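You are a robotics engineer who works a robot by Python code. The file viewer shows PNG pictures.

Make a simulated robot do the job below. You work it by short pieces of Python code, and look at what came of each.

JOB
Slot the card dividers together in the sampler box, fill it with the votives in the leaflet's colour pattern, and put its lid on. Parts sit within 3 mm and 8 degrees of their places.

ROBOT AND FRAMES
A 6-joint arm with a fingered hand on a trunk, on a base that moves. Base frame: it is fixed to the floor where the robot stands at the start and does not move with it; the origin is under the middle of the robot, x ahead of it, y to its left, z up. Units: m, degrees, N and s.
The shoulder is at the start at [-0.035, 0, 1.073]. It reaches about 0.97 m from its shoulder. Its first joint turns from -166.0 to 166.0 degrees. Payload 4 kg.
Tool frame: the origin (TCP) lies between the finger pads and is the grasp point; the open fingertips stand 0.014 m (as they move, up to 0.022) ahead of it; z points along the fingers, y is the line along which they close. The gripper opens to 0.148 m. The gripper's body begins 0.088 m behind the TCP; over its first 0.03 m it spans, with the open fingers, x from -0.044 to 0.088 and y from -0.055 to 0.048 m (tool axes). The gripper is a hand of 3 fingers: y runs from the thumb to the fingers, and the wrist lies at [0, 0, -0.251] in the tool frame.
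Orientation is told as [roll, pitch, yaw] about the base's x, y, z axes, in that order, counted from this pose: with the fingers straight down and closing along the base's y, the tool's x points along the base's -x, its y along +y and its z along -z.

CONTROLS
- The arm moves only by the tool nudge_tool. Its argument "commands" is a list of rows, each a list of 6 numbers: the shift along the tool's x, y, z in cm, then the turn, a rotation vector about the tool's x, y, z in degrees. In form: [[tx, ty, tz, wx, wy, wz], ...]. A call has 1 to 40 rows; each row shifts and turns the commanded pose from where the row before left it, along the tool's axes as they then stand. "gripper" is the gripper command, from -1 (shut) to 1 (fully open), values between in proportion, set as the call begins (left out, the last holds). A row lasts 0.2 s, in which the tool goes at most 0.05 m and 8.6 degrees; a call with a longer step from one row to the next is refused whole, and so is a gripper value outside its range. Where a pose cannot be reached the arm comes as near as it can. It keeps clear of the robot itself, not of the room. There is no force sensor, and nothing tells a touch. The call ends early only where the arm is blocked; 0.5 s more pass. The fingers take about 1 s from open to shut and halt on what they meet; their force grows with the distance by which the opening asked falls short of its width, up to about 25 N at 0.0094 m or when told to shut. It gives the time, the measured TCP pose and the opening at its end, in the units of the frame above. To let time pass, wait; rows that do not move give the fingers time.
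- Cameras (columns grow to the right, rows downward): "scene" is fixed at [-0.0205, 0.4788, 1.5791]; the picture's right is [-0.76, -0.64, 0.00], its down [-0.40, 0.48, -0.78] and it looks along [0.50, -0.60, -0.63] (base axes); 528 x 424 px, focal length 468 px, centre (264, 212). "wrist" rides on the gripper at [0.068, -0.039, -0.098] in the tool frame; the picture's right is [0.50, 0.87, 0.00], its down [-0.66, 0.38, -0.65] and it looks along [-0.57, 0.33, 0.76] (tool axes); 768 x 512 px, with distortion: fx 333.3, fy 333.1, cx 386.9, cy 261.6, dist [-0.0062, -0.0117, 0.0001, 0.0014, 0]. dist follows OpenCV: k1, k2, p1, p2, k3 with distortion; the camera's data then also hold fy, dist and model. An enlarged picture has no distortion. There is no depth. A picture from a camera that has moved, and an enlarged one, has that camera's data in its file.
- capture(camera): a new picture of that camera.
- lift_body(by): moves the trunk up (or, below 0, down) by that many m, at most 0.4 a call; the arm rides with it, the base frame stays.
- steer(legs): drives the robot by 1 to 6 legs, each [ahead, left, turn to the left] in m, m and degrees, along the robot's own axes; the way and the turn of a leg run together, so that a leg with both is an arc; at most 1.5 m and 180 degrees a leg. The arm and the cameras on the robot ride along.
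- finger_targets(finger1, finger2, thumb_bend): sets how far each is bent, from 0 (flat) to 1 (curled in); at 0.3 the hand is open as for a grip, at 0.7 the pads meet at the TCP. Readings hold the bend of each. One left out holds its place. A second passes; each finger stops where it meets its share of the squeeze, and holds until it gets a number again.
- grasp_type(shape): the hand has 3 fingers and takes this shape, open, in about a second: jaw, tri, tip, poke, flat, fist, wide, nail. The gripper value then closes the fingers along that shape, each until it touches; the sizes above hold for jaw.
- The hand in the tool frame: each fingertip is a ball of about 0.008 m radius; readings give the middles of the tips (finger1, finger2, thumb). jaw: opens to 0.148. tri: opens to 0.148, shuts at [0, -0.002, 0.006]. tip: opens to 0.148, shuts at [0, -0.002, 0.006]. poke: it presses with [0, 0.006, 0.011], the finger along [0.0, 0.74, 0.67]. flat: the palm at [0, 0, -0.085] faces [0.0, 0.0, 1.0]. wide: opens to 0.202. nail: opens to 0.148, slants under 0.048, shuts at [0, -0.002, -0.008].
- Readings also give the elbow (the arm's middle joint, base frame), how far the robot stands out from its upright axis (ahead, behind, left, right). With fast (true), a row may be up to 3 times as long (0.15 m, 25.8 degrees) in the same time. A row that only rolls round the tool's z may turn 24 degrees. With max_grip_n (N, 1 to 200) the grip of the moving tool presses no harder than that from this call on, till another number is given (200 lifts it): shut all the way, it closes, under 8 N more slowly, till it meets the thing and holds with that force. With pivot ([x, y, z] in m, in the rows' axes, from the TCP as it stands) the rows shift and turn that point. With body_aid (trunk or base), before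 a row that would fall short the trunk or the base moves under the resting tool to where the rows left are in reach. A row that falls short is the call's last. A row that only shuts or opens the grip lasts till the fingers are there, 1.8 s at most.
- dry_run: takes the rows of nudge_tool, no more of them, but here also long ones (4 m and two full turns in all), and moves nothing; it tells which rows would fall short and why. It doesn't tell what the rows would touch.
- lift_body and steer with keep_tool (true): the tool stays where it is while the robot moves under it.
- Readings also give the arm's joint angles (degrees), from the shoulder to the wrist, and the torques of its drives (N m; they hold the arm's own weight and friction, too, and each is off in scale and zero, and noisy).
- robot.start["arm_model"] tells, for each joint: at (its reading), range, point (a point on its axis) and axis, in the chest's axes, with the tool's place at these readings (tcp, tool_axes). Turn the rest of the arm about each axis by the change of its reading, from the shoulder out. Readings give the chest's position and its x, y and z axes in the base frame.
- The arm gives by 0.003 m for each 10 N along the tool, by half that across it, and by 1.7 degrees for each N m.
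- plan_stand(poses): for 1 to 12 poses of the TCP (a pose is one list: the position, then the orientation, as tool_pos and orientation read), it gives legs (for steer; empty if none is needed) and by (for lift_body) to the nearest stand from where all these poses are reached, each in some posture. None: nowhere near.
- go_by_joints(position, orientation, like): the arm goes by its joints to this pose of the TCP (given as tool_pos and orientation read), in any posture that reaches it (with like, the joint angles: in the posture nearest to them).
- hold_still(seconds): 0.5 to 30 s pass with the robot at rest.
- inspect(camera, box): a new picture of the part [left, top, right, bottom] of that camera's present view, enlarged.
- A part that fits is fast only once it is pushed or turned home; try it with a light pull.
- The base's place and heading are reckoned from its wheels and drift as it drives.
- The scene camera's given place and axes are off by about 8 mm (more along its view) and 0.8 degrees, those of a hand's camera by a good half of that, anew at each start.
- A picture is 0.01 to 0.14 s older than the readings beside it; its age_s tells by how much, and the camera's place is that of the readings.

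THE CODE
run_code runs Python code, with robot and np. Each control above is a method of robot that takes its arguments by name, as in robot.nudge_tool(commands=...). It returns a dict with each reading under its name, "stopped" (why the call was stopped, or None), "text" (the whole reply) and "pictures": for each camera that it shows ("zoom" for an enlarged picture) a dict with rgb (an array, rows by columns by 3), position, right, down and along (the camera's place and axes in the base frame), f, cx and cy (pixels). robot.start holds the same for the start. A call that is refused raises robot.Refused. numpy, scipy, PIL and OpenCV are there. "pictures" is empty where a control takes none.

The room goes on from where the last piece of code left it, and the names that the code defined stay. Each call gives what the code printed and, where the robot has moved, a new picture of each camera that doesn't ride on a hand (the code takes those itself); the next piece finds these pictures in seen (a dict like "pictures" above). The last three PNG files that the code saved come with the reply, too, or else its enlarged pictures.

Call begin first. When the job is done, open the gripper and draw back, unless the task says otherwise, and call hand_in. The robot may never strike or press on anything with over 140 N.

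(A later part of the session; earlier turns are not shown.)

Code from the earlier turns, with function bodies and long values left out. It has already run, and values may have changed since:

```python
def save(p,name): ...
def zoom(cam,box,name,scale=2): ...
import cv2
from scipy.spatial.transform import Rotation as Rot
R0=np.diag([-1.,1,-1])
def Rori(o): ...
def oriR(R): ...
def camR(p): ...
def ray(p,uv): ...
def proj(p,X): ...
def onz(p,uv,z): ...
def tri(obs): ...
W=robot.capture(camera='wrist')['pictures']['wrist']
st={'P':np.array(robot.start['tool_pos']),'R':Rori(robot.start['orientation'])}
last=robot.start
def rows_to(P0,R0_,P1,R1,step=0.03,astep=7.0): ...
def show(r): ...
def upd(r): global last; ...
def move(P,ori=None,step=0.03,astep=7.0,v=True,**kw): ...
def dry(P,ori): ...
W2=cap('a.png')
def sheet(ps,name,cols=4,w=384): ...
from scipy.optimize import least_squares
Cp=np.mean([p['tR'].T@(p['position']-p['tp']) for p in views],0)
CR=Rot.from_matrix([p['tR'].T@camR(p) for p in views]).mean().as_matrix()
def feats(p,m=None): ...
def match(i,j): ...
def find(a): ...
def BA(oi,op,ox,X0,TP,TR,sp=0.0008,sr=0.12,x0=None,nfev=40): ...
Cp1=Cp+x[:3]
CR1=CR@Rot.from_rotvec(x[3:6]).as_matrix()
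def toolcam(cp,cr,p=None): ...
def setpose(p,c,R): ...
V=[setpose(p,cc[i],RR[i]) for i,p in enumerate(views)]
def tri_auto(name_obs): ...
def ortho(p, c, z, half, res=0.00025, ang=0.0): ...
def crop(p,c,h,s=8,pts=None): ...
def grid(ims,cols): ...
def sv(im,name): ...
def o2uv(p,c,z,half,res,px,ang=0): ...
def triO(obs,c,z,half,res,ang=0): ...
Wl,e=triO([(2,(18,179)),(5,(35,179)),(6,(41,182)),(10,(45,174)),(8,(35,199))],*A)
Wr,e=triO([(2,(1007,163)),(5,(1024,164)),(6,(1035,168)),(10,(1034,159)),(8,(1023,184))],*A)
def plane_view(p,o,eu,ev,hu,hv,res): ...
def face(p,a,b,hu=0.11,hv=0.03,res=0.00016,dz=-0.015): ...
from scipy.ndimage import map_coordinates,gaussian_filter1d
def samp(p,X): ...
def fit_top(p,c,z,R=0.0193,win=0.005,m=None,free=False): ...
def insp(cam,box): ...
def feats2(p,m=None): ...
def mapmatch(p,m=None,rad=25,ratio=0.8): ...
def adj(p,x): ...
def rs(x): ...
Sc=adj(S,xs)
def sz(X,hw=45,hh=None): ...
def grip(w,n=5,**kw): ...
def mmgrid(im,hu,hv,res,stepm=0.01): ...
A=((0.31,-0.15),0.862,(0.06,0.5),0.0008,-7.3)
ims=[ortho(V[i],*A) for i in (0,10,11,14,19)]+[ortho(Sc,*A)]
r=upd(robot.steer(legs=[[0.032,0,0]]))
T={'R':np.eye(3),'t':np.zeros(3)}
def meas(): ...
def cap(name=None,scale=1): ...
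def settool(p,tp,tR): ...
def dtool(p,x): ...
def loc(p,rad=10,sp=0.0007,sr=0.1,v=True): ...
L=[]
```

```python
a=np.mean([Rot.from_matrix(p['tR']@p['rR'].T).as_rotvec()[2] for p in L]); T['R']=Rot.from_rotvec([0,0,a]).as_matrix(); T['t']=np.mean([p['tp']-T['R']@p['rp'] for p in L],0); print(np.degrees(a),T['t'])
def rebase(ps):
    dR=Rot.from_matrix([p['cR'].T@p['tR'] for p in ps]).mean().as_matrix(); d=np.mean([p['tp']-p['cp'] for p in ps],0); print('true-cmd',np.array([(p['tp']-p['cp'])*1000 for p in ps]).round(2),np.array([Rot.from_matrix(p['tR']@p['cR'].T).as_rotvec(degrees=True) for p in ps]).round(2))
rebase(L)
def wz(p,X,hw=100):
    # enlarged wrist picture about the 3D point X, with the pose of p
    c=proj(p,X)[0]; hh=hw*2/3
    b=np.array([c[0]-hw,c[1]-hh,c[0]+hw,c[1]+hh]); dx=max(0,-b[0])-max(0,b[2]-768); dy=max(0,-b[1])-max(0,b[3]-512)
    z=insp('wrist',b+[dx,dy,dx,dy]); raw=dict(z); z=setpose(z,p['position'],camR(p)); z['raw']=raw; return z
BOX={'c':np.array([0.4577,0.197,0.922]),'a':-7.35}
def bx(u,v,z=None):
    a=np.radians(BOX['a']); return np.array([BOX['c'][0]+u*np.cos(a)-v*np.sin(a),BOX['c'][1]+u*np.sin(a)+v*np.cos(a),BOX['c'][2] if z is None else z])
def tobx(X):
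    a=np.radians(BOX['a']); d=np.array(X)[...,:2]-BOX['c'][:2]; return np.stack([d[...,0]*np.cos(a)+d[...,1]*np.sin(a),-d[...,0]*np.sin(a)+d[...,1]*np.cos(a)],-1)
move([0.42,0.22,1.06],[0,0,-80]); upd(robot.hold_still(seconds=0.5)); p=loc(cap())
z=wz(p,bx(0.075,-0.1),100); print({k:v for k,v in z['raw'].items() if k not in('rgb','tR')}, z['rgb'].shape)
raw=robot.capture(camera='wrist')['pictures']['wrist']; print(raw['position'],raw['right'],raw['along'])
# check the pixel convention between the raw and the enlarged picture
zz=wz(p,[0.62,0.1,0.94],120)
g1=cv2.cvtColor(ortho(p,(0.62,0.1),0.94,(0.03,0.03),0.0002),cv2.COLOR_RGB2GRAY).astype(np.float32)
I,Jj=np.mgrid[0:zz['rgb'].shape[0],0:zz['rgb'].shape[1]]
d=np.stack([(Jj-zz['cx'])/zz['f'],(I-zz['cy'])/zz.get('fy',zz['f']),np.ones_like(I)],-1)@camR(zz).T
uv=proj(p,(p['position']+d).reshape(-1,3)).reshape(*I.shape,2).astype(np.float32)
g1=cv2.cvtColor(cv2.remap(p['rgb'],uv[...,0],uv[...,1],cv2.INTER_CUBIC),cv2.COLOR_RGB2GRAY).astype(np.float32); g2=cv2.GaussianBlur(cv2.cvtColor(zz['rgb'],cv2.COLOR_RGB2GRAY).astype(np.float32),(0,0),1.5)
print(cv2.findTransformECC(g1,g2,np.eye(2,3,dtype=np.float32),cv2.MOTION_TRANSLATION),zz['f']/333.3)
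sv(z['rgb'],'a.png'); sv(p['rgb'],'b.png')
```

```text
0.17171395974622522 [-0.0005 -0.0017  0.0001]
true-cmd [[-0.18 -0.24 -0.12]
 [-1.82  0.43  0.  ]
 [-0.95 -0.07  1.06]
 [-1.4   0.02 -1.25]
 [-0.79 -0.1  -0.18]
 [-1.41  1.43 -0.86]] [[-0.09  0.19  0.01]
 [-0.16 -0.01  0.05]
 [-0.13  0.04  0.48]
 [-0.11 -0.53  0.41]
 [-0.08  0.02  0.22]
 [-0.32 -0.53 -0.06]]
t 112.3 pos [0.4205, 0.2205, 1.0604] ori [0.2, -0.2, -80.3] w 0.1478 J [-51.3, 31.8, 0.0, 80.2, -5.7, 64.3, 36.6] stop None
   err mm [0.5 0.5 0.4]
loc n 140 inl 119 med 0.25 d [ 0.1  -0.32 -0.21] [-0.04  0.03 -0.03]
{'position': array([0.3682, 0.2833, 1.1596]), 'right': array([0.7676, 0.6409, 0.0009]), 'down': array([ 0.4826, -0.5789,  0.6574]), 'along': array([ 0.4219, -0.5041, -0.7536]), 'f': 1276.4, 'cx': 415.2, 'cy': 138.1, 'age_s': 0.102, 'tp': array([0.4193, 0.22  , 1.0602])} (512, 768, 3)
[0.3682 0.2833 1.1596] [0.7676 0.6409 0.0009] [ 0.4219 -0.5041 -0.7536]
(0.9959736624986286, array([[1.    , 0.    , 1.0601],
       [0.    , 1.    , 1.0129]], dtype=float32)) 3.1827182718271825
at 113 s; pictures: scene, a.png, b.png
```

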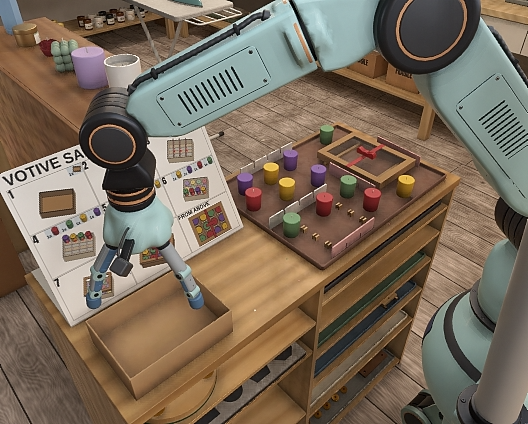

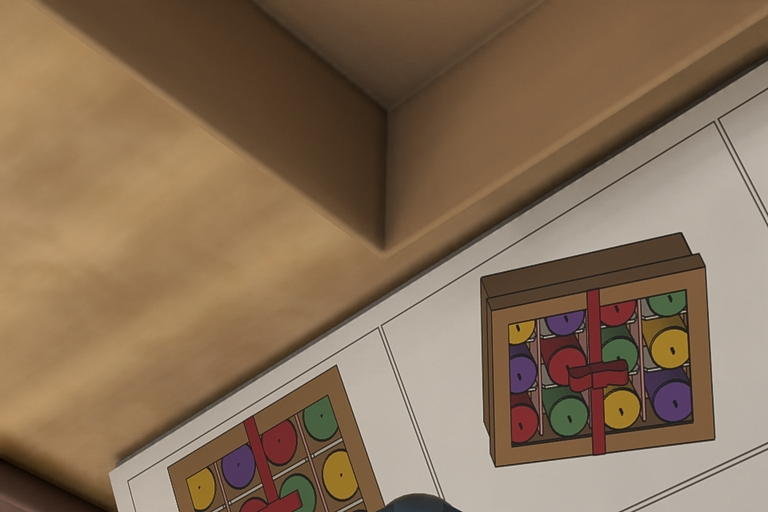

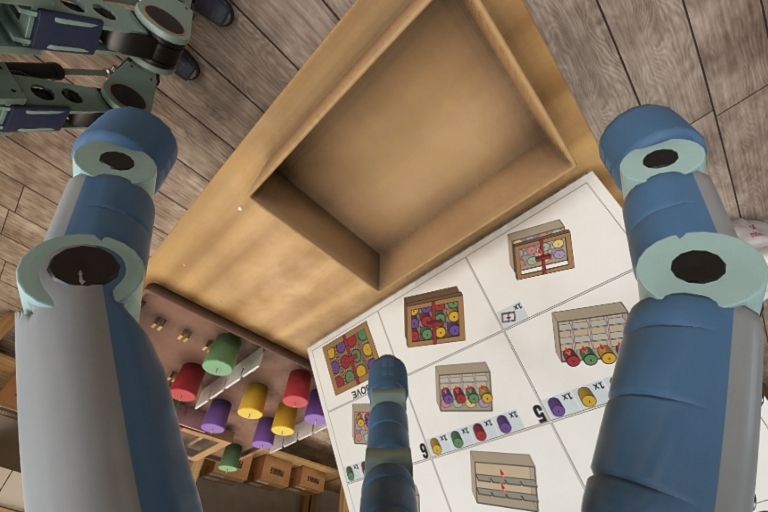

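```python
def wz(p,X,hw=100):
    c=proj(p,X)[0]; hh=hw*2/3
    b=np.array([c[0]-hw,c[1]-hh,c[0]+hw,c[1]+hh]); dx=max(0,-b[0])-max(0,b[2]-768); dy=max(0,-b[1])-max(0,b[3]-512)
    z=insp('wrist',b+[dx,dy,dx,dy]); z=setpose(z,p['position'],camR(p)); k=z['f']/333.3
    z['cx']+=0.5*(k-1); z['cy']+=0.5*(k-1); z['tp'],z['tR']=p['tp'],p['tR']; return z
def bortho(p,u,v,z,hu,hv,res,lines=()):
    im=ortho(p,bx(u,v),z,(hu,hv),res,BOX['a'])
    for kind,val in lines:
        if kind=='u':
            y=int(round((hu-(val-u))/res-.5))
            if 0<=y<im.shape[0]: im[y,::5]=(0,255,255)
        else:
            x_=int(round((hv-(val-v))/res-.5))
            if 0<=x_<im.shape[1]: im[::5,x_]=(0,255,255)
    return im
BL_=[(k,s*v) for k,vs in (('u',(0.0735,0.076)),('v',(0.0985,0.101))) for v in vs for s in(-1,1)]
corn=[(0.075,0.1),(0.075,-0.1),(-0.075,0.1),(-0.075,-0.1)]
BZ=[]
for P,o in [([0.44,0.22,1.10],[0,0,-70]),([0.45,0.16,1.08],[0,0,10]),([0.47,0.22,1.10],[0,0,-115])]:
    move(P,o,v=False); upd(robot.hold_still(seconds=0.5)); p=loc(cap()); BZ.append([wz(p,bx(*c),70) for c in corn])
sv(grid([bortho(z,*c,0.922,0.014,0.014,0.00008,BL_) for zs in BZ for z,c in zip(zs,corn)],4),'a.png')
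```

```text
loc n 137 inl 123 med 0.26 d [ 1.03 -0.3   0.14] [ 0.03 -0.04 -0.01]
loc n 111 inl 90 med 0.26 d [ 0.77 -0.28 -0.14] [ 0.06 -0.07 -0.05]
loc n 137 inl 110 med 0.34 d [ 0.34 -0.38  0.24] [-0.03 -0.11 -0.01]
at 122 s; pictures: scene, a.png
```

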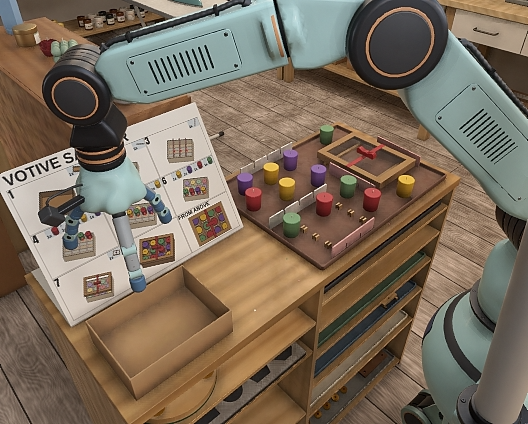

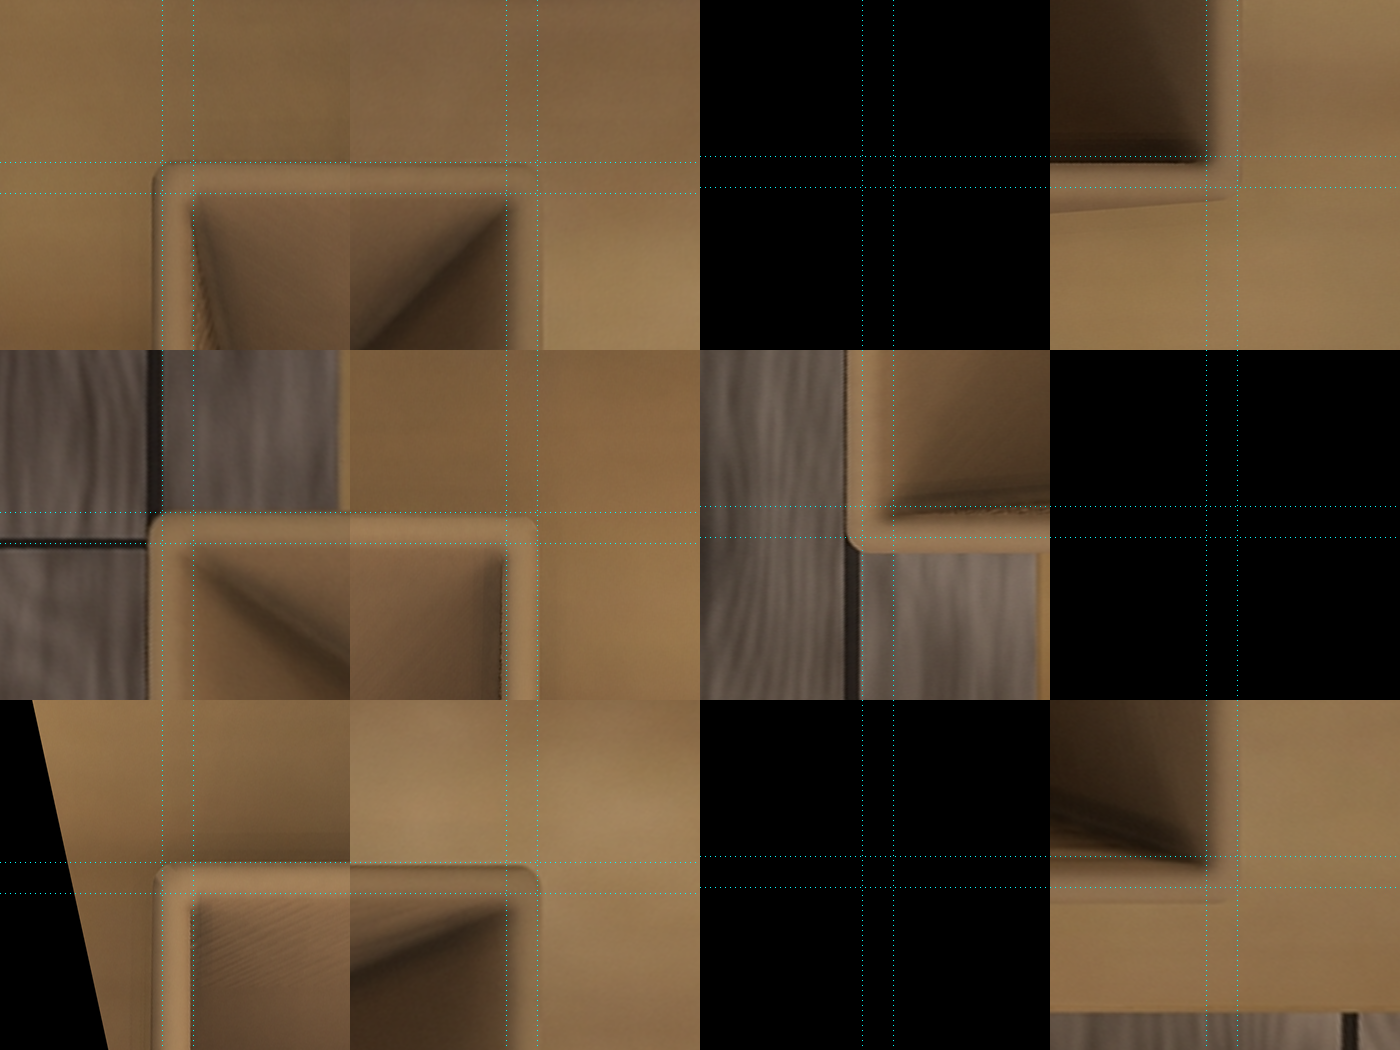

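```python
BOX['c']=bx(-0.00065,0.00025); BOX['a']=-7.4
def fingers(p,tips=None):
    tips=np.array(tips if tips is not None else p.get('tips',last['fingertips'])); out=[]
    for t in tips:
        r=np.hypot(t[0],t[1]); u=np.array([t[0],t[1],0])/r
        k=np.interp(r,[0.012,0.028,0.04,0.082],[0.046,0.057,0.061,0.075]); dj=np.interp(r,[0.012,0.028,0.04,0.082],[0.0245,0.0375,0.047,0.084])
        pts=[u*(r+0.001)+[0,0,0.005],u*dj+[0,0,-0.0165],u*k+[0,0,-0.044],u*0.036+[0,0,-0.095]]
        rad=[0.0098,0.0125,0.0135,0.014]
        for i in range(3):
            for s in np.linspace(0,1,12): out.append((*(p['tp']+p['tR']@(pts[i]*(1-s)+pts[i+1]*s)),rad[i]*(1-s)+rad[i+1]*s))
    return np.array(out)
def unocc(p,X,extra=None,pad=0.0005):
    B=fingers(p); 
    if extra is not None: B=np.vstack([B,extra])
    o=np.array(p['position']); d=X-o; Ln=np.linalg.norm(d,axis=1); d=d/Ln[:,None]
    t=(B[:,:3]-o)@d.T; dist2=((B[:,:3]-o)**2).sum(1)[:,None]-t**2
    return ~((dist2<(B[:,3:]+pad)**2)&(t>0)&(t<Ln[None]+0.004)).any(0)
_cap=cap
def cap(name=None,scale=1):
    p=_cap(name,scale); p['tips']=np.array(last['fingertips']); return p
_wz=wz
def wz(p,X,hw=100):
    z=_wz(p,X,hw); z['tips']=p['tips']; return z
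HC=0.034
def card_edges(kind,cam_y,cam_x=0):
    # card frame: origin top centre, x along, y across, z up. returns (a,b,inward point offset or None)
    Lh,slots=(0.0975,[-0.05,0,0.05]) if kind=='W' else (0.0725,[-0.025,0.025]); t=0.0015; s=1 if cam_y>0 else -1; E=[]
    spans=[(-Lh,Lh)]; cut=list(zip([-Lh]+[q+0.005 for q in slots],[q-0.005 for q in slots]+[Lh]))
    for a,b in (cut if kind=='W' else spans):
        for y in (-t,t): E.append(([a+0.001,y,0],[b-0.001,y,0],[0,-y,0]))
    if abs(cam_y)>0.006:
        for a,b in (spans if kind=='W' else cut): E.append(([a+0.001,s*t,-HC],[b-0.001,s*t,-HC],None))
        for e in (-Lh,Lh): E.append(([e,s*t,-0.002],[e,s*t,-HC+0.002],None))
        for q in slots:
            sg=-1 if cam_x>q else 1
            z0,z1=(-0.004,-0.016) if kind=='W' else (-0.018,-0.030)
            E.append(([q-sg*0.0019,s*t,z0],[q-sg*0.0019,s*t,z1],None))
    for e in (-Lh,Lh): E.append(([e,-0.0006,0],[e,0.0006,0],[-np.sign(e)*0.001,0,0]))
    return E
def edge_pts(E,ds=0.002):
    P=[];Tn=[];In=[]
    for a,b,inn in E:
        a=np.array(a,float);b=np.array(b,float);n=max(3,int(np.linalg.norm(b-a)/ds))
        for s in np.linspace(0,1,n): P.append(a+(b-a)*s);Tn.append((b-a)/np.linalg.norm(b-a));In.append(inn if inn is not None else [0,0,0])
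    return np.array(P),np.array(Tn),np.array(In,float)
def edge_search(p,X,Tn,In,wm,occ=None):
    k=p['f']/333.3; h,w=p['rgb'].shape[:2]
    uv=proj(p,X); t=proj(p,X+Tn*1e-4)-uv; t/=np.linalg.norm(t,axis=1,keepdims=True)+1e-12; n=np.c_[-t[:,1],t[:,0]]
    dep=(X-p['position'])@np.array(p['along']); wp=np.maximum(wm*p['f']/np.maximum(dep,0.03),1.5)
    cc_=(X-p['position'])@camR(p)
    ok=(dep>0.03)&(np.hypot(cc_[:,0],cc_[:,1])<1.5*dep)&(uv[:,0]>wp+2)&(uv[:,0]<w-3-wp)&(uv[:,1]>wp+2)&(uv[:,1]<h-3-wp)
    if 'tips' in p: ok&=unocc(p,X)
    if occ is not None: ok&=occ(p,X)
    sg=np.sign(((proj(p,X+In)-uv)*n).sum(1))*(np.abs(In).sum(1)>0)
    if 'blur' not in p: p['blur']=cv2.GaussianBlur(p['rgb'].astype(np.float32),(0,0),0.7 if k<1.5 else 1.0)
    s=np.linspace(-1,1,41); Q=uv[:,None]+n[:,None]*(wp[:,None]*s[None])[...,None]
    def sm(Q): return np.stack([map_coordinates(p['blur'][...,c],[Q[...,1],Q[...,0]],order=1,mode='nearest') for c in range(3)],-1)
    G=sum(sm(Q+n[:,None]*0.7+t[:,None]*o)-sm(Q-n[:,None]*0.7+t[:,None]*o) for o in(-1,0,1))/3
    g=np.where(sg[:,None]!=0,G.sum(-1)/1.73*sg[:,None],np.linalg.norm(G,axis=-1))
    j=(g*(1-0.25*s**2)).argmax(1); gm=g[np.arange(len(g)),j]; ok&=(j>0)&(j<40)&(gm>3)
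    return ok,Q[np.arange(len(g)),j],n,dep/p['f']
def fit_model(ps,P0,Rm,efun,sig,wins=(0.003,0.0015,0.0008,0.0006),occ=None,v=True):
    # sig: prior sd for [dx,dy,dz (m), rx,ry,rz (deg)] in the model frame
    sig=np.r_[sig[:3],np.radians(sig[3:])]; x=np.zeros(6)
    def pose(x): return P0+Rm@x[:3],Rm@Rot.from_rotvec(x[3:]).as_matrix()
    for wm in wins:
        P,R=pose(x); O=[]
        for p in ps:
            Pm,Tn,In=edge_pts(efun(R.T@(p['position']-P))); ok,q,n,sc=edge_search(p,P+Pm@R.T,Tn@R.T,In@R.T,wm,occ); O.append((p,Pm[ok],q[ok],n[ok],sc[ok]))
        def e_(x):
            P,R=pose(x); return np.concatenate([((proj(p,P+Pm@R.T)-q)*n).sum(1)*sc for p,Pm,q,n,sc in O if len(Pm)])
        c=max(wm/4,0.00015)
        def f(x):
            e=e_(x); return np.r_[np.sign(e)*c*np.sqrt(np.log1p((e/c)**2))/0.0003,x/sig]
        so=least_squares(f,x,x_scale=sig); x=so.x
    e=e_(x); sd=np.sqrt(np.diag(np.linalg.inv(so.jac.T@so.jac)))
    if v: print('fit n',len(e),'inl %.2f'%np.mean(abs(e)<0.00025),'d mm',(x[:3]*1000).round(2),'deg',np.degrees(x[3:]).round(2),'sd',np.r_[sd[:3]*1000,np.degrees(sd[3:])].round(2))
    return pose(x)
def cfun(kind): return lambda c: card_edges(kind,c[1],c[0])
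def overlay(p,items,s=2,box=None,fing=False):
    im=cv2.resize(p['rgb'],None,fx=s,fy=s,interpolation=cv2.INTER_CUBIC)
    for P,R,ef in items:
        Pm,_,_=edge_pts(ef(R.T@(p['position']-P)),0.0015); X=P+Pm@R.T; cc_=(X-p['position'])@camR(p); ok=(cc_[:,2]>0.02)&(np.hypot(cc_[:,0],cc_[:,1])<1.5*cc_[:,2])
        if 'tips' in p: ok&=unocc(p,X)
        for u in (proj(p,X)[ok]+.5)*s-.5: cv2.circle(im,(int(round(u[0]*4)),int(round(u[1]*4))),3,(0,255,0),-1,cv2.LINE_AA,2)
    if box is not None: im=im[int(box[1]*s):int(box[3]*s),int(box[0]*s):int(box[2]*s)]
    return im
def Rz(a): return Rot.from_euler('z',a,degrees=True).as_matrix()
def eul(R): return Rot.from_matrix(R).as_euler('xyz',degrees=True)
def card_from(a,b):
    d=np.array(b)-a; return (np.array(a)+b)/2,Rz(np.degrees(np.arctan2(d[1],d[0])))
# card frame x = minus tool x, y = tool y, z = up, so the card's yaw is the tool's yaw
W2P,W2R=card_from(Wl,Wr); W2P,W2R=fit_model([V[i] for i in (2,5,6,7,8,10,11)],W2P,W2R,cfun('W'),[.002,.002,.002,1,.3,1],wins=(0.0015,0.001,0.0008)); print(W2P,eul(W2R))
def settle(): upd(robot.hold_still(seconds=0.5))
move([0.46,-0.1,1.06],[0,0,-96.6],v=False); grip(0.024)
yaw=eul(W2R)[2]; G=W2P+W2R[:,1]*0.0031
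move([G[0],G[1],1.0],[0,0,yaw],v=False); move([G[0],G[1],0.935],step=0.015); settle(); p=cap()
P,R=fit_model([p],W2P,W2R,cfun('W'),[.002,.002,.001,.3,.2,.5]); sv(overlay(p,[(P,R,cfun('W'))]),'a.png')
print('card in tool',p['tR'].T@(P-p['tp']),eul(R0@p['tR'].T@R))
```

```text
fit n 1915 inl 0.83 d mm [-0.3  -0.14  0.38] deg [ 0.06 -0.08 -0.01] sd [0.04 0.01 0.03 0.03 0.03 0.01]
[ 0.485  -0.2492  0.9026] [  0.0556  -0.0769 -96.6744]
grip 0.024 -> 0.0227 [0.64, 0.64, 0.64] [[0.0172, 0.01, 0.0061], [-0.0175, 0.0099, 0.0064], [-0.0006, -0.0199, 0.0065]]
t 131.2 pos [0.4877, -0.2489, 0.9358] ori [0.2, 0.1, -96.6] w 0.0227 J [2.0, 29.8, 0.0, 104.2, 0.4, 39.5, -2.9] stop None
   err mm [-0.4183  0.7007  0.8   ]
fit n 192 inl 0.97 d mm [ 0.13 -0.81 -0.05] deg [-0.02  0.04  0.06] sd [0.17 0.14 0.47 0.11 0.17 0.05]
card in tool [-0.001  -0.0034  0.033 ] [-0.2534 -0.0867 -0.1484]
at 132 s; pictures: scene, a.png
```

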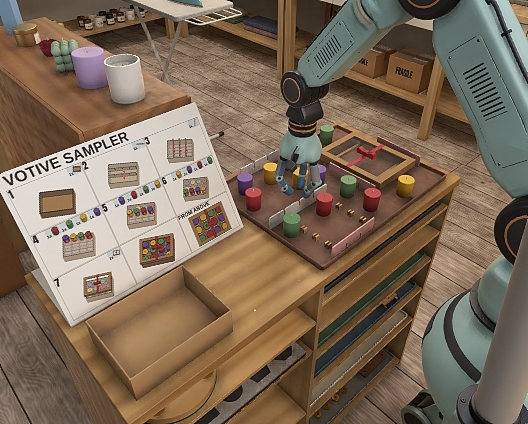

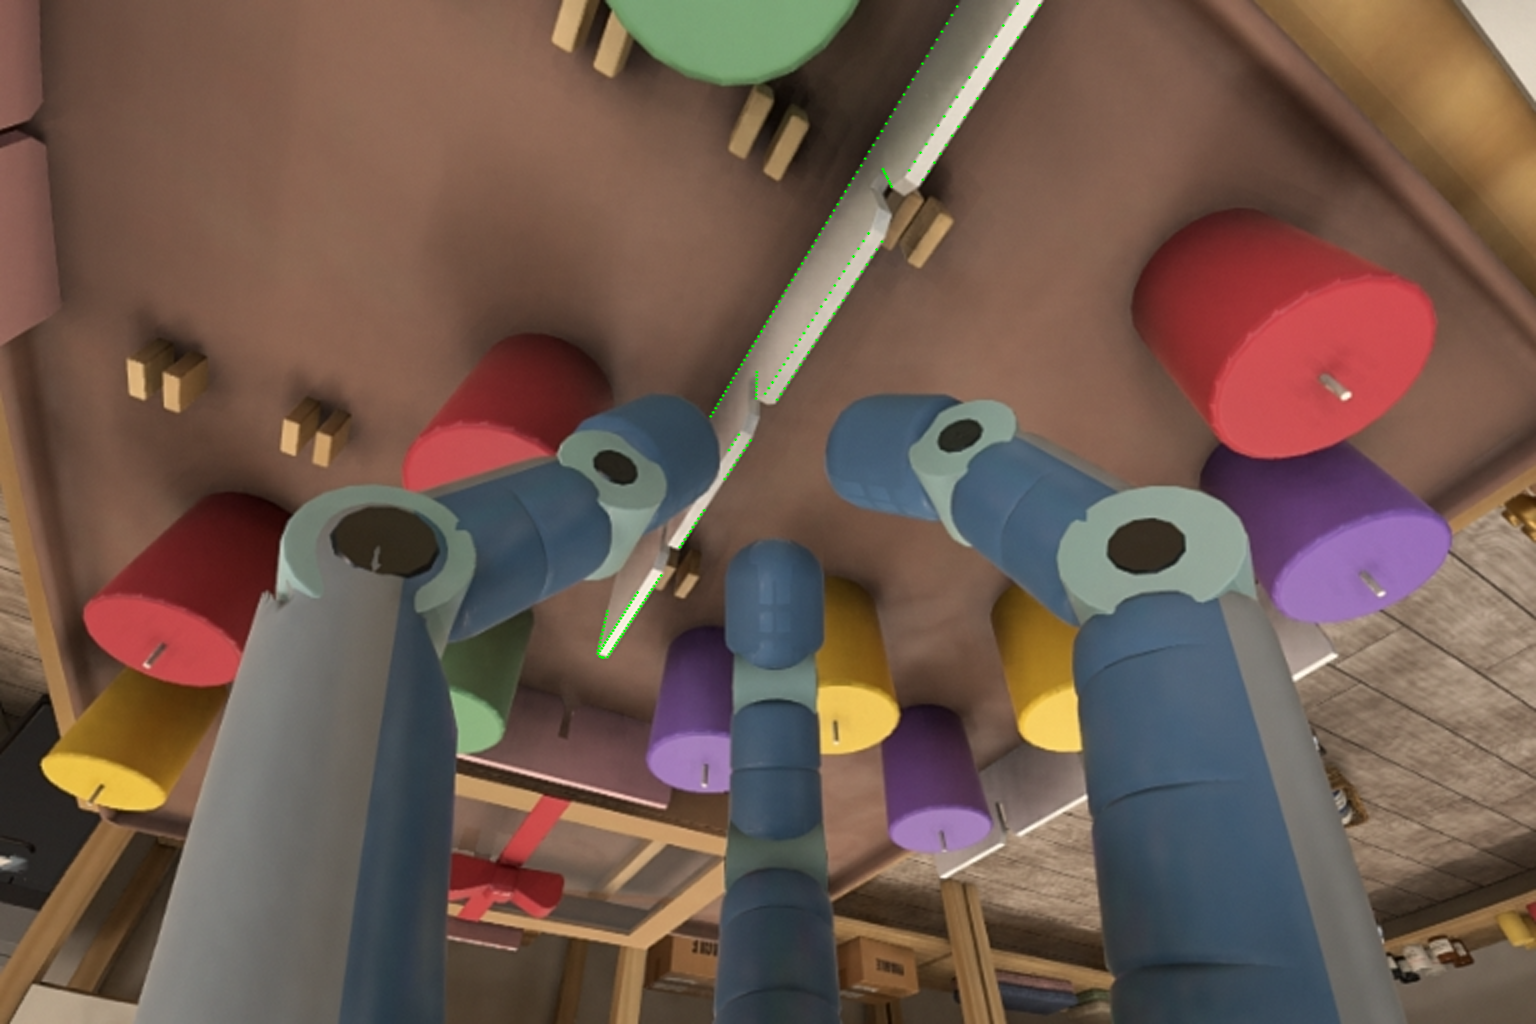

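```python
def intool(p,P,R): return p['tR'].T@(P-p['tp']),p['tR'].T@R
def pin(p,P,R):
    a,b=intool(p,P,R); print('in tool mm',(a*1000).round(2),'deg',eul(R0@b).round(2)); return a,b
def rel(d,step=0.01,**kw): return move(st['P']+np.array(d),step=step,v=False,**kw)
rel([0,0.0008,-0.02]); rel([0,0,-0.0145],step=0.005); settle(); p=cap()
P,R=fit_model([p],W2P,W2R,cfun('W'),[.002,.002,.001,.3,.2,.5]); a,b=pin(p,P,R); show(last)
sv(overlay(p,[(P,R,cfun('W'))],s=3,box=[220,0,600,400]),'a.png'); sv(sz(P,40)['rgb'],'b.png')
```

```text
fit n 244 inl 0.98 d mm [-0.33  0.34 -0.55] deg [-0.07  0.12  0.06] sd [0.16 0.14 0.34 0.1  0.15 0.06]
in tool mm [-1.01 -3.15 -1.34] deg [-0.24 -0.06 -0.14]
t 134.0 pos [0.4894, -0.2481, 0.9009] ori [0.2, 0.1, -96.6] w 0.0227 J [1.9, 33.5, 0.0, 104.6, 0.5, 35.4, -3.0] stop None
at 134 s; pictures: scene, a.png, b.png
```

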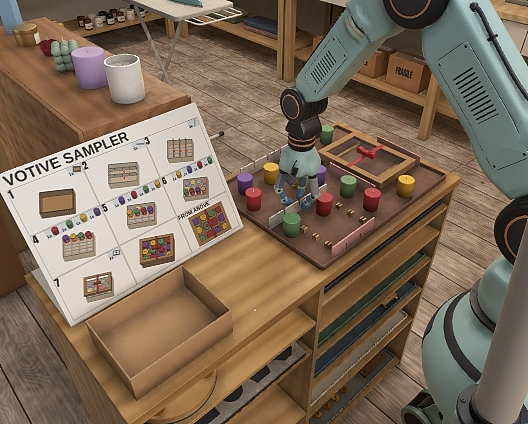

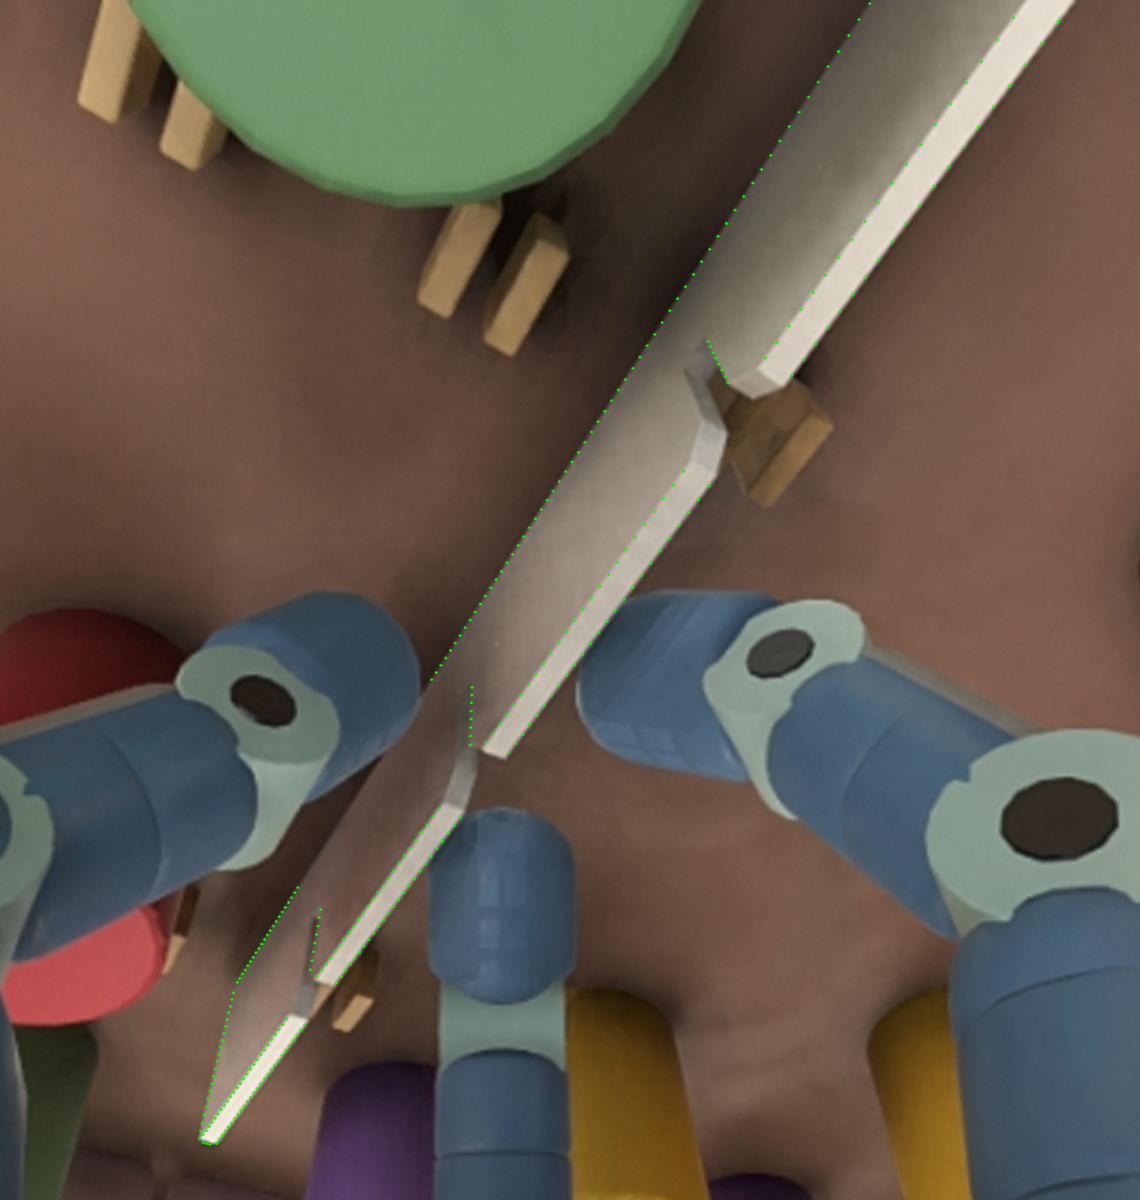

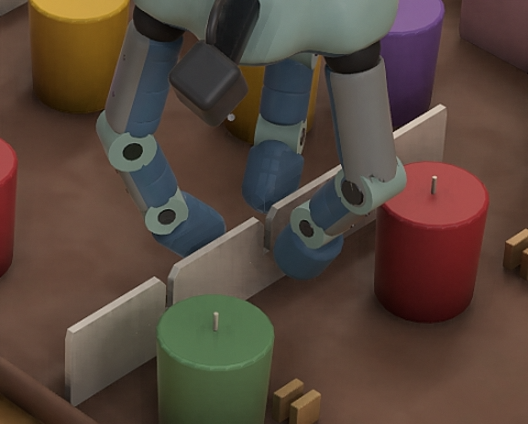

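```python
rel(st['R']@np.array([-0.001,0,0.0006])); grip(0.014); p=cap(); P,R=fit_model([p],W2P,W2R,cfun('W'),[.002,.002,.001,2,.2,.5]); pin(p,P,R)
grip(0,n=8,max_grip_n=6); p=cap(); P,R=fit_model([p],W2P,W2R,cfun('W'),[.002,.002,.001,5,1,2]); a,b=pin(p,P,R)
sv(overlay(p,[(P,R,cfun('W'))],s=3,box=[220,0,600,400]),'a.png'); sv(sz(P,40)['rgb'],'b.png')
```

```text
grip 0.014 -> 0.0127 [0.7, 0.7, 0.66] [[0.0079, 0.0045, 0.0039], [-0.0073, 0.0049, 0.0046], [-0.0005, -0.0118, 0.0047]]
fit n 193 inl 0.98 d mm [-0.56 -1.18 -1.04] deg [ 5.48  0.12 -1.25] sd [0.21 0.16 0.4  0.13 0.17 0.06]
in tool mm [-0.56 -4.19 -1.55] deg [ 5.32 -0.   -1.43]
grip 0 -> 0.0113 [0.71, 0.71, 0.67] [[0.0071, 0.0043, 0.0033], [-0.0071, 0.0043, 0.0046], [-0.0006, -0.0112, 0.0035]]
fit n 195 inl 0.97 d mm [-0.24 -1.36  0.22] deg [ 4.12 -0.01 -0.66] sd [0.19 0.25 0.6  0.16 0.32 0.11]
in tool mm [-0.65 -3.73 -2.41] deg [ 3.9  -0.12 -0.85]
at 138 s; pictures: scene, a.png, b.png
```

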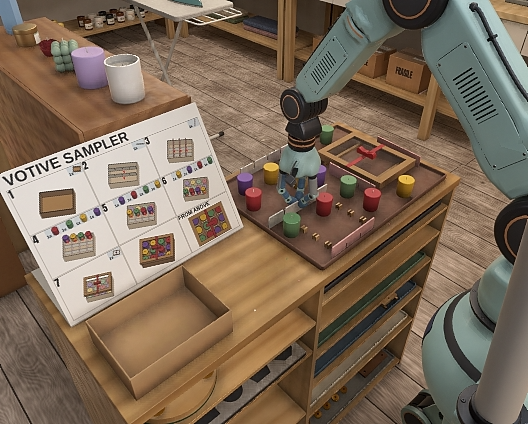

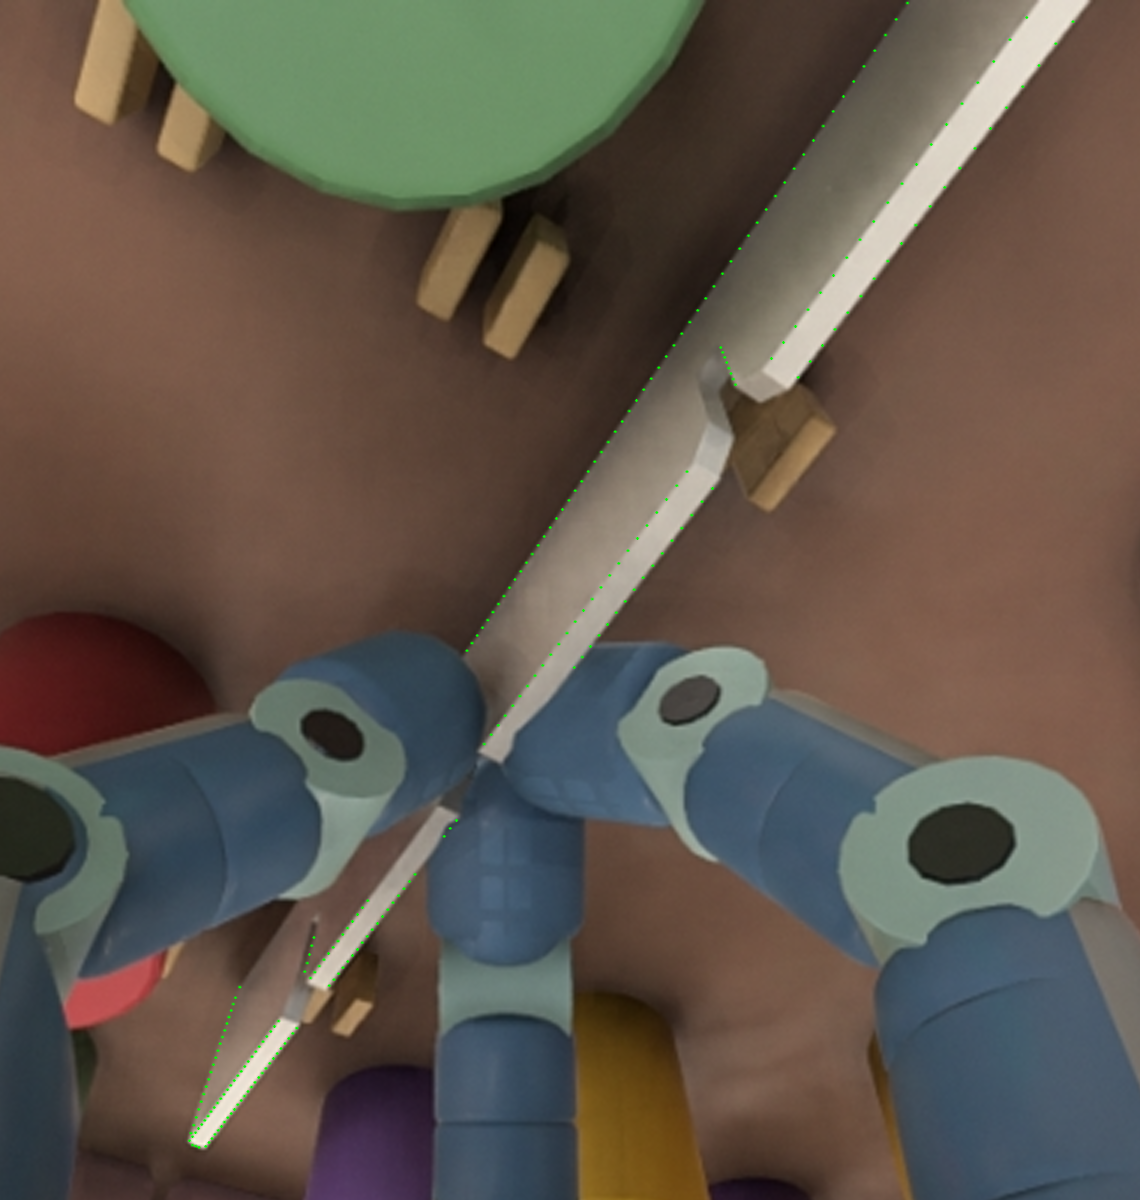

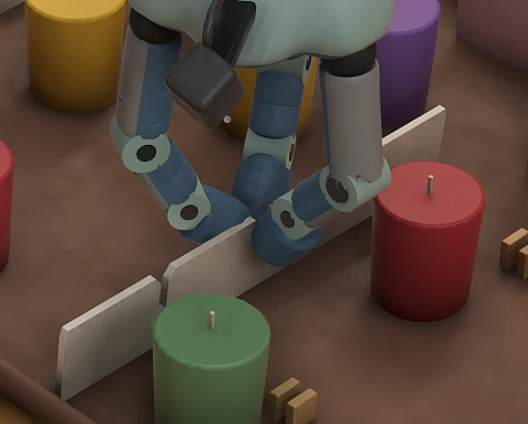

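```python
held={'a':a,'b':b,'kind':'W'}
def inhand(p,sig=[.002,.002,.002,3,1.5,1.5],extra=(),wins=(0.003,0.0015,0.0008,0.0006),v=True):
    P,R=fit_model([p,*extra],p['tp']+p['tR']@held['a'],p['tR']@held['b'],cfun(held['kind']),sig,wins=wins,v=v); held['a'],held['b']=pin(p,P,R); return P,R
rel([0,0,0.01],step=0.003); p=cap(); inhand(p)
rel([0,0,0.08],step=0.015); settle(); p=cap(); P,R=inhand(p); print(last['fingertips'],last['gripper_width'])
sv(overlay(p,[(P,R,cfun('W'))],s=3,box=[220,0,600,400]),'a.png'); z=sz(P,55); sv(overlay(z,[(P,R,cfun('W'))],s=2),'b.png')
```

```text
fit n 196 inl 0.98 d mm [-0.04 -0.04  0.1 ] deg [0.01 0.02 0.01] sd [0.19 0.23 0.7  0.17 0.35 0.11]
in tool mm [-0.61 -3.77 -2.51] deg [ 3.91 -0.09 -0.85]
fit n 199 inl 0.99 d mm [-0.02 -0.11 -0.12] deg [ 0.03 -0.17  0.99] sd [0.2  0.22 0.69 0.15 0.35 0.1 ]
in tool mm [-0.59 -3.88 -2.38] deg [ 3.93 -0.34  0.13]
[[0.007, 0.0039, 0.0046], [-0.0071, 0.0043, 0.0046], [-0.0006, -0.0112, 0.0035]] 0.0109
at 142 s; pictures: scene, a.png, b.png
```

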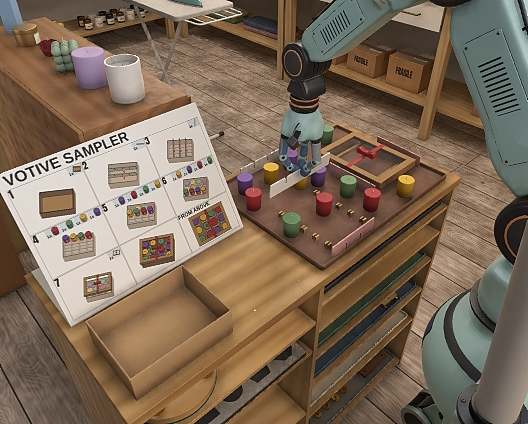

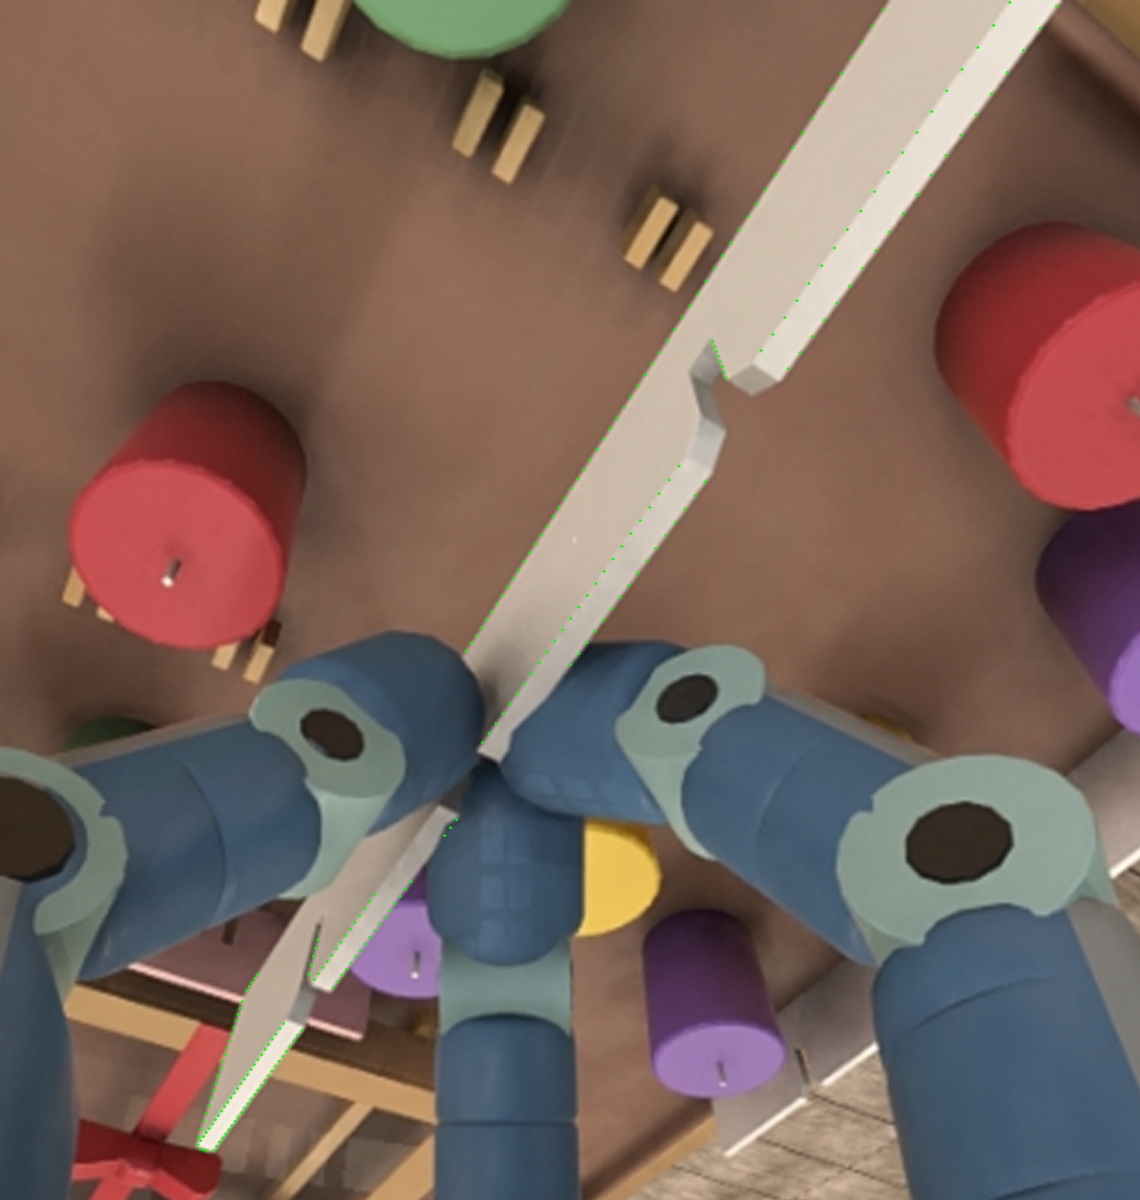

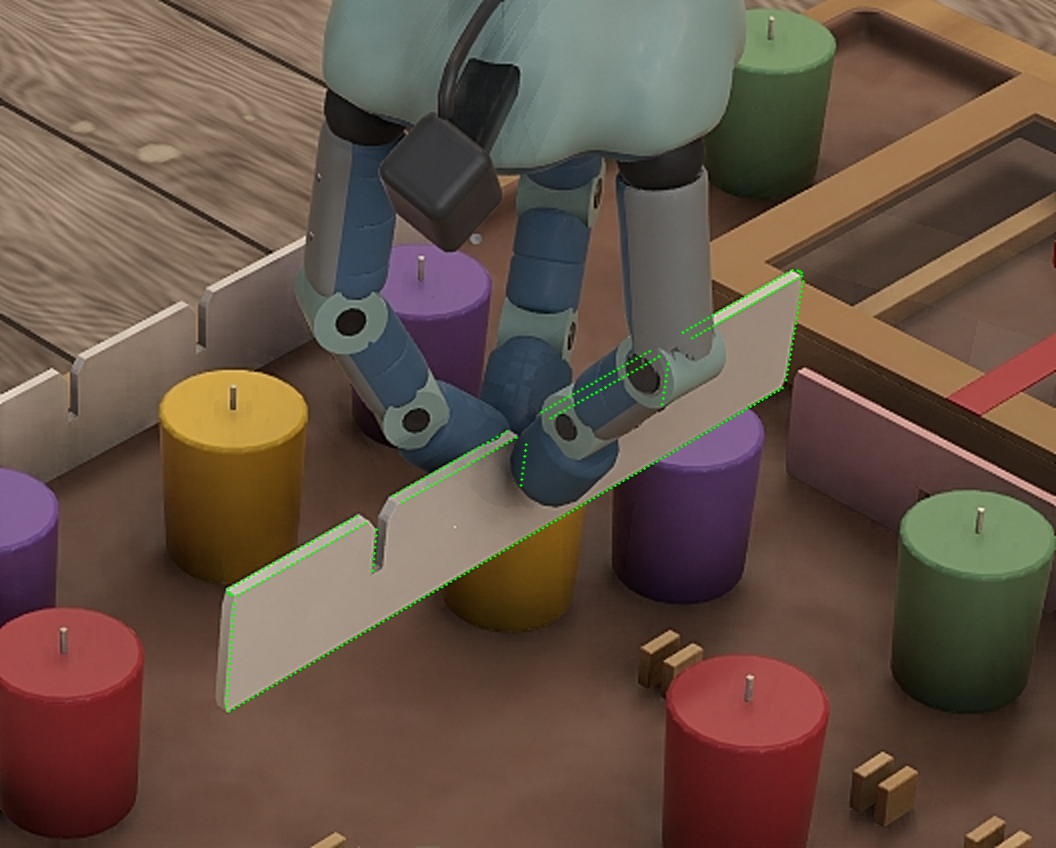

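```python
def boxocc(p,X):
    o=np.array(p['position']); uvb=tobx(X); ins=(abs(uvb[:,0])<0.0765)&(abs(uvb[:,1])<0.1015)&(X[:,2]<0.922)
    s=(0.922-X[:,2])/(o[2]-X[:,2]); Y=tobx(X+(o-X)*s[:,None])
    return ~ins|((abs(Y[:,0])<0.0722)&(abs(Y[:,1])<0.0972))
_sz=sz
def szt(p,X,hw=50):
    z=_sz(X,hw); z['tp'],z['tR'],z['tips']=p['tp'],p['tR'],p['tips']; return z
def rep(P,R,base=-90):
    uv=tobx(P); e=eul(R); print('  box u,v,z mm %.2f %.2f %.2f  roll %.2f pitch %.2f yaw %.2f'%(uv[0]*1000,uv[1]*1000,P[2]*1000,e[0],e[1],(e[2]-BOX['a']-base+90)%180-90))
def look_card(scene=True,name=None,sig=[.002,.002,.002,3,1.5,1.5],**kw):
    global p,z
    settle(); p=loc(cap()); P0,R0_=p['tp']+p['tR']@held['a'],p['tR']@held['b']; ps=[p]
    if scene: z=szt(p,P0,55); ps.append(z)
    P,R=fit_model(ps,P0,R0_,cfun(held['kind']),sig,occ=boxocc,**kw); held['a'],held['b']=pin(p,P,R); rep(P,R,-90 if held['kind']=='W' else 0)
    if name:
        sv(overlay(p,[(P,R,cfun(held['kind']))],s=2),'a.png')
        if scene: sv(overlay(z,[(P,R,cfun(held['kind']))],s=2),'b.png')
    return P,R
def tool_for(Pg,Rg):
    tR=Rg@held['b'].T; return Pg-tR@held['a'],tR
def shift_card(P,R,Pg,Rg,step=0.01,astep=3):
    # move the commanded pose by the rigid motion that takes (P,R) to (Pg,Rg)
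    dR=Rg@R.T; return move(Pg+dR@(st['P']-P),dR@st['R'],step=step,astep=astep,v=False)
Rg=Rz(BOX['a']-90)
move([0.47,-0.05,1.02],v=False); tp,tR=tool_for(bx(0.025,0,1.0),Rg); move(tp,tR,v=False)
tp,tR=tool_for(bx(0.025,0,0.965),Rg); move(tp,tR,step=0.015)
P,R=look_card(name=1)
```

```text
t 146.7 pos [0.4848, 0.1952, 0.9621] ori [-3.8, 0.4, -97.8] w 0.0103 J [-43.1, 44.8, 0.0, 72.5, -1.4, 60.7, 44.1] stop None
   err mm [-0.8316  0.9792 -0.263 ]
loc n 59 inl 47 med 0.43 d [ 1.02 -0.6  -0.57] [0.   0.02 0.02]
fit n 465 inl 0.91 d mm [-0.03 -0.08  0.51] deg [-0.76 -0.   -0.85] sd [0.07 0.04 0.07 0.07 0.06 0.03]
in tool mm [-0.56 -3.99 -2.88] deg [ 3.18 -0.29 -0.72]
  box u,v,z mm 23.39 -0.12 964.74  roll -0.69 pitch 0.07 yaw -0.84
at 147 s; pictures: scene, a.png, b.png
```

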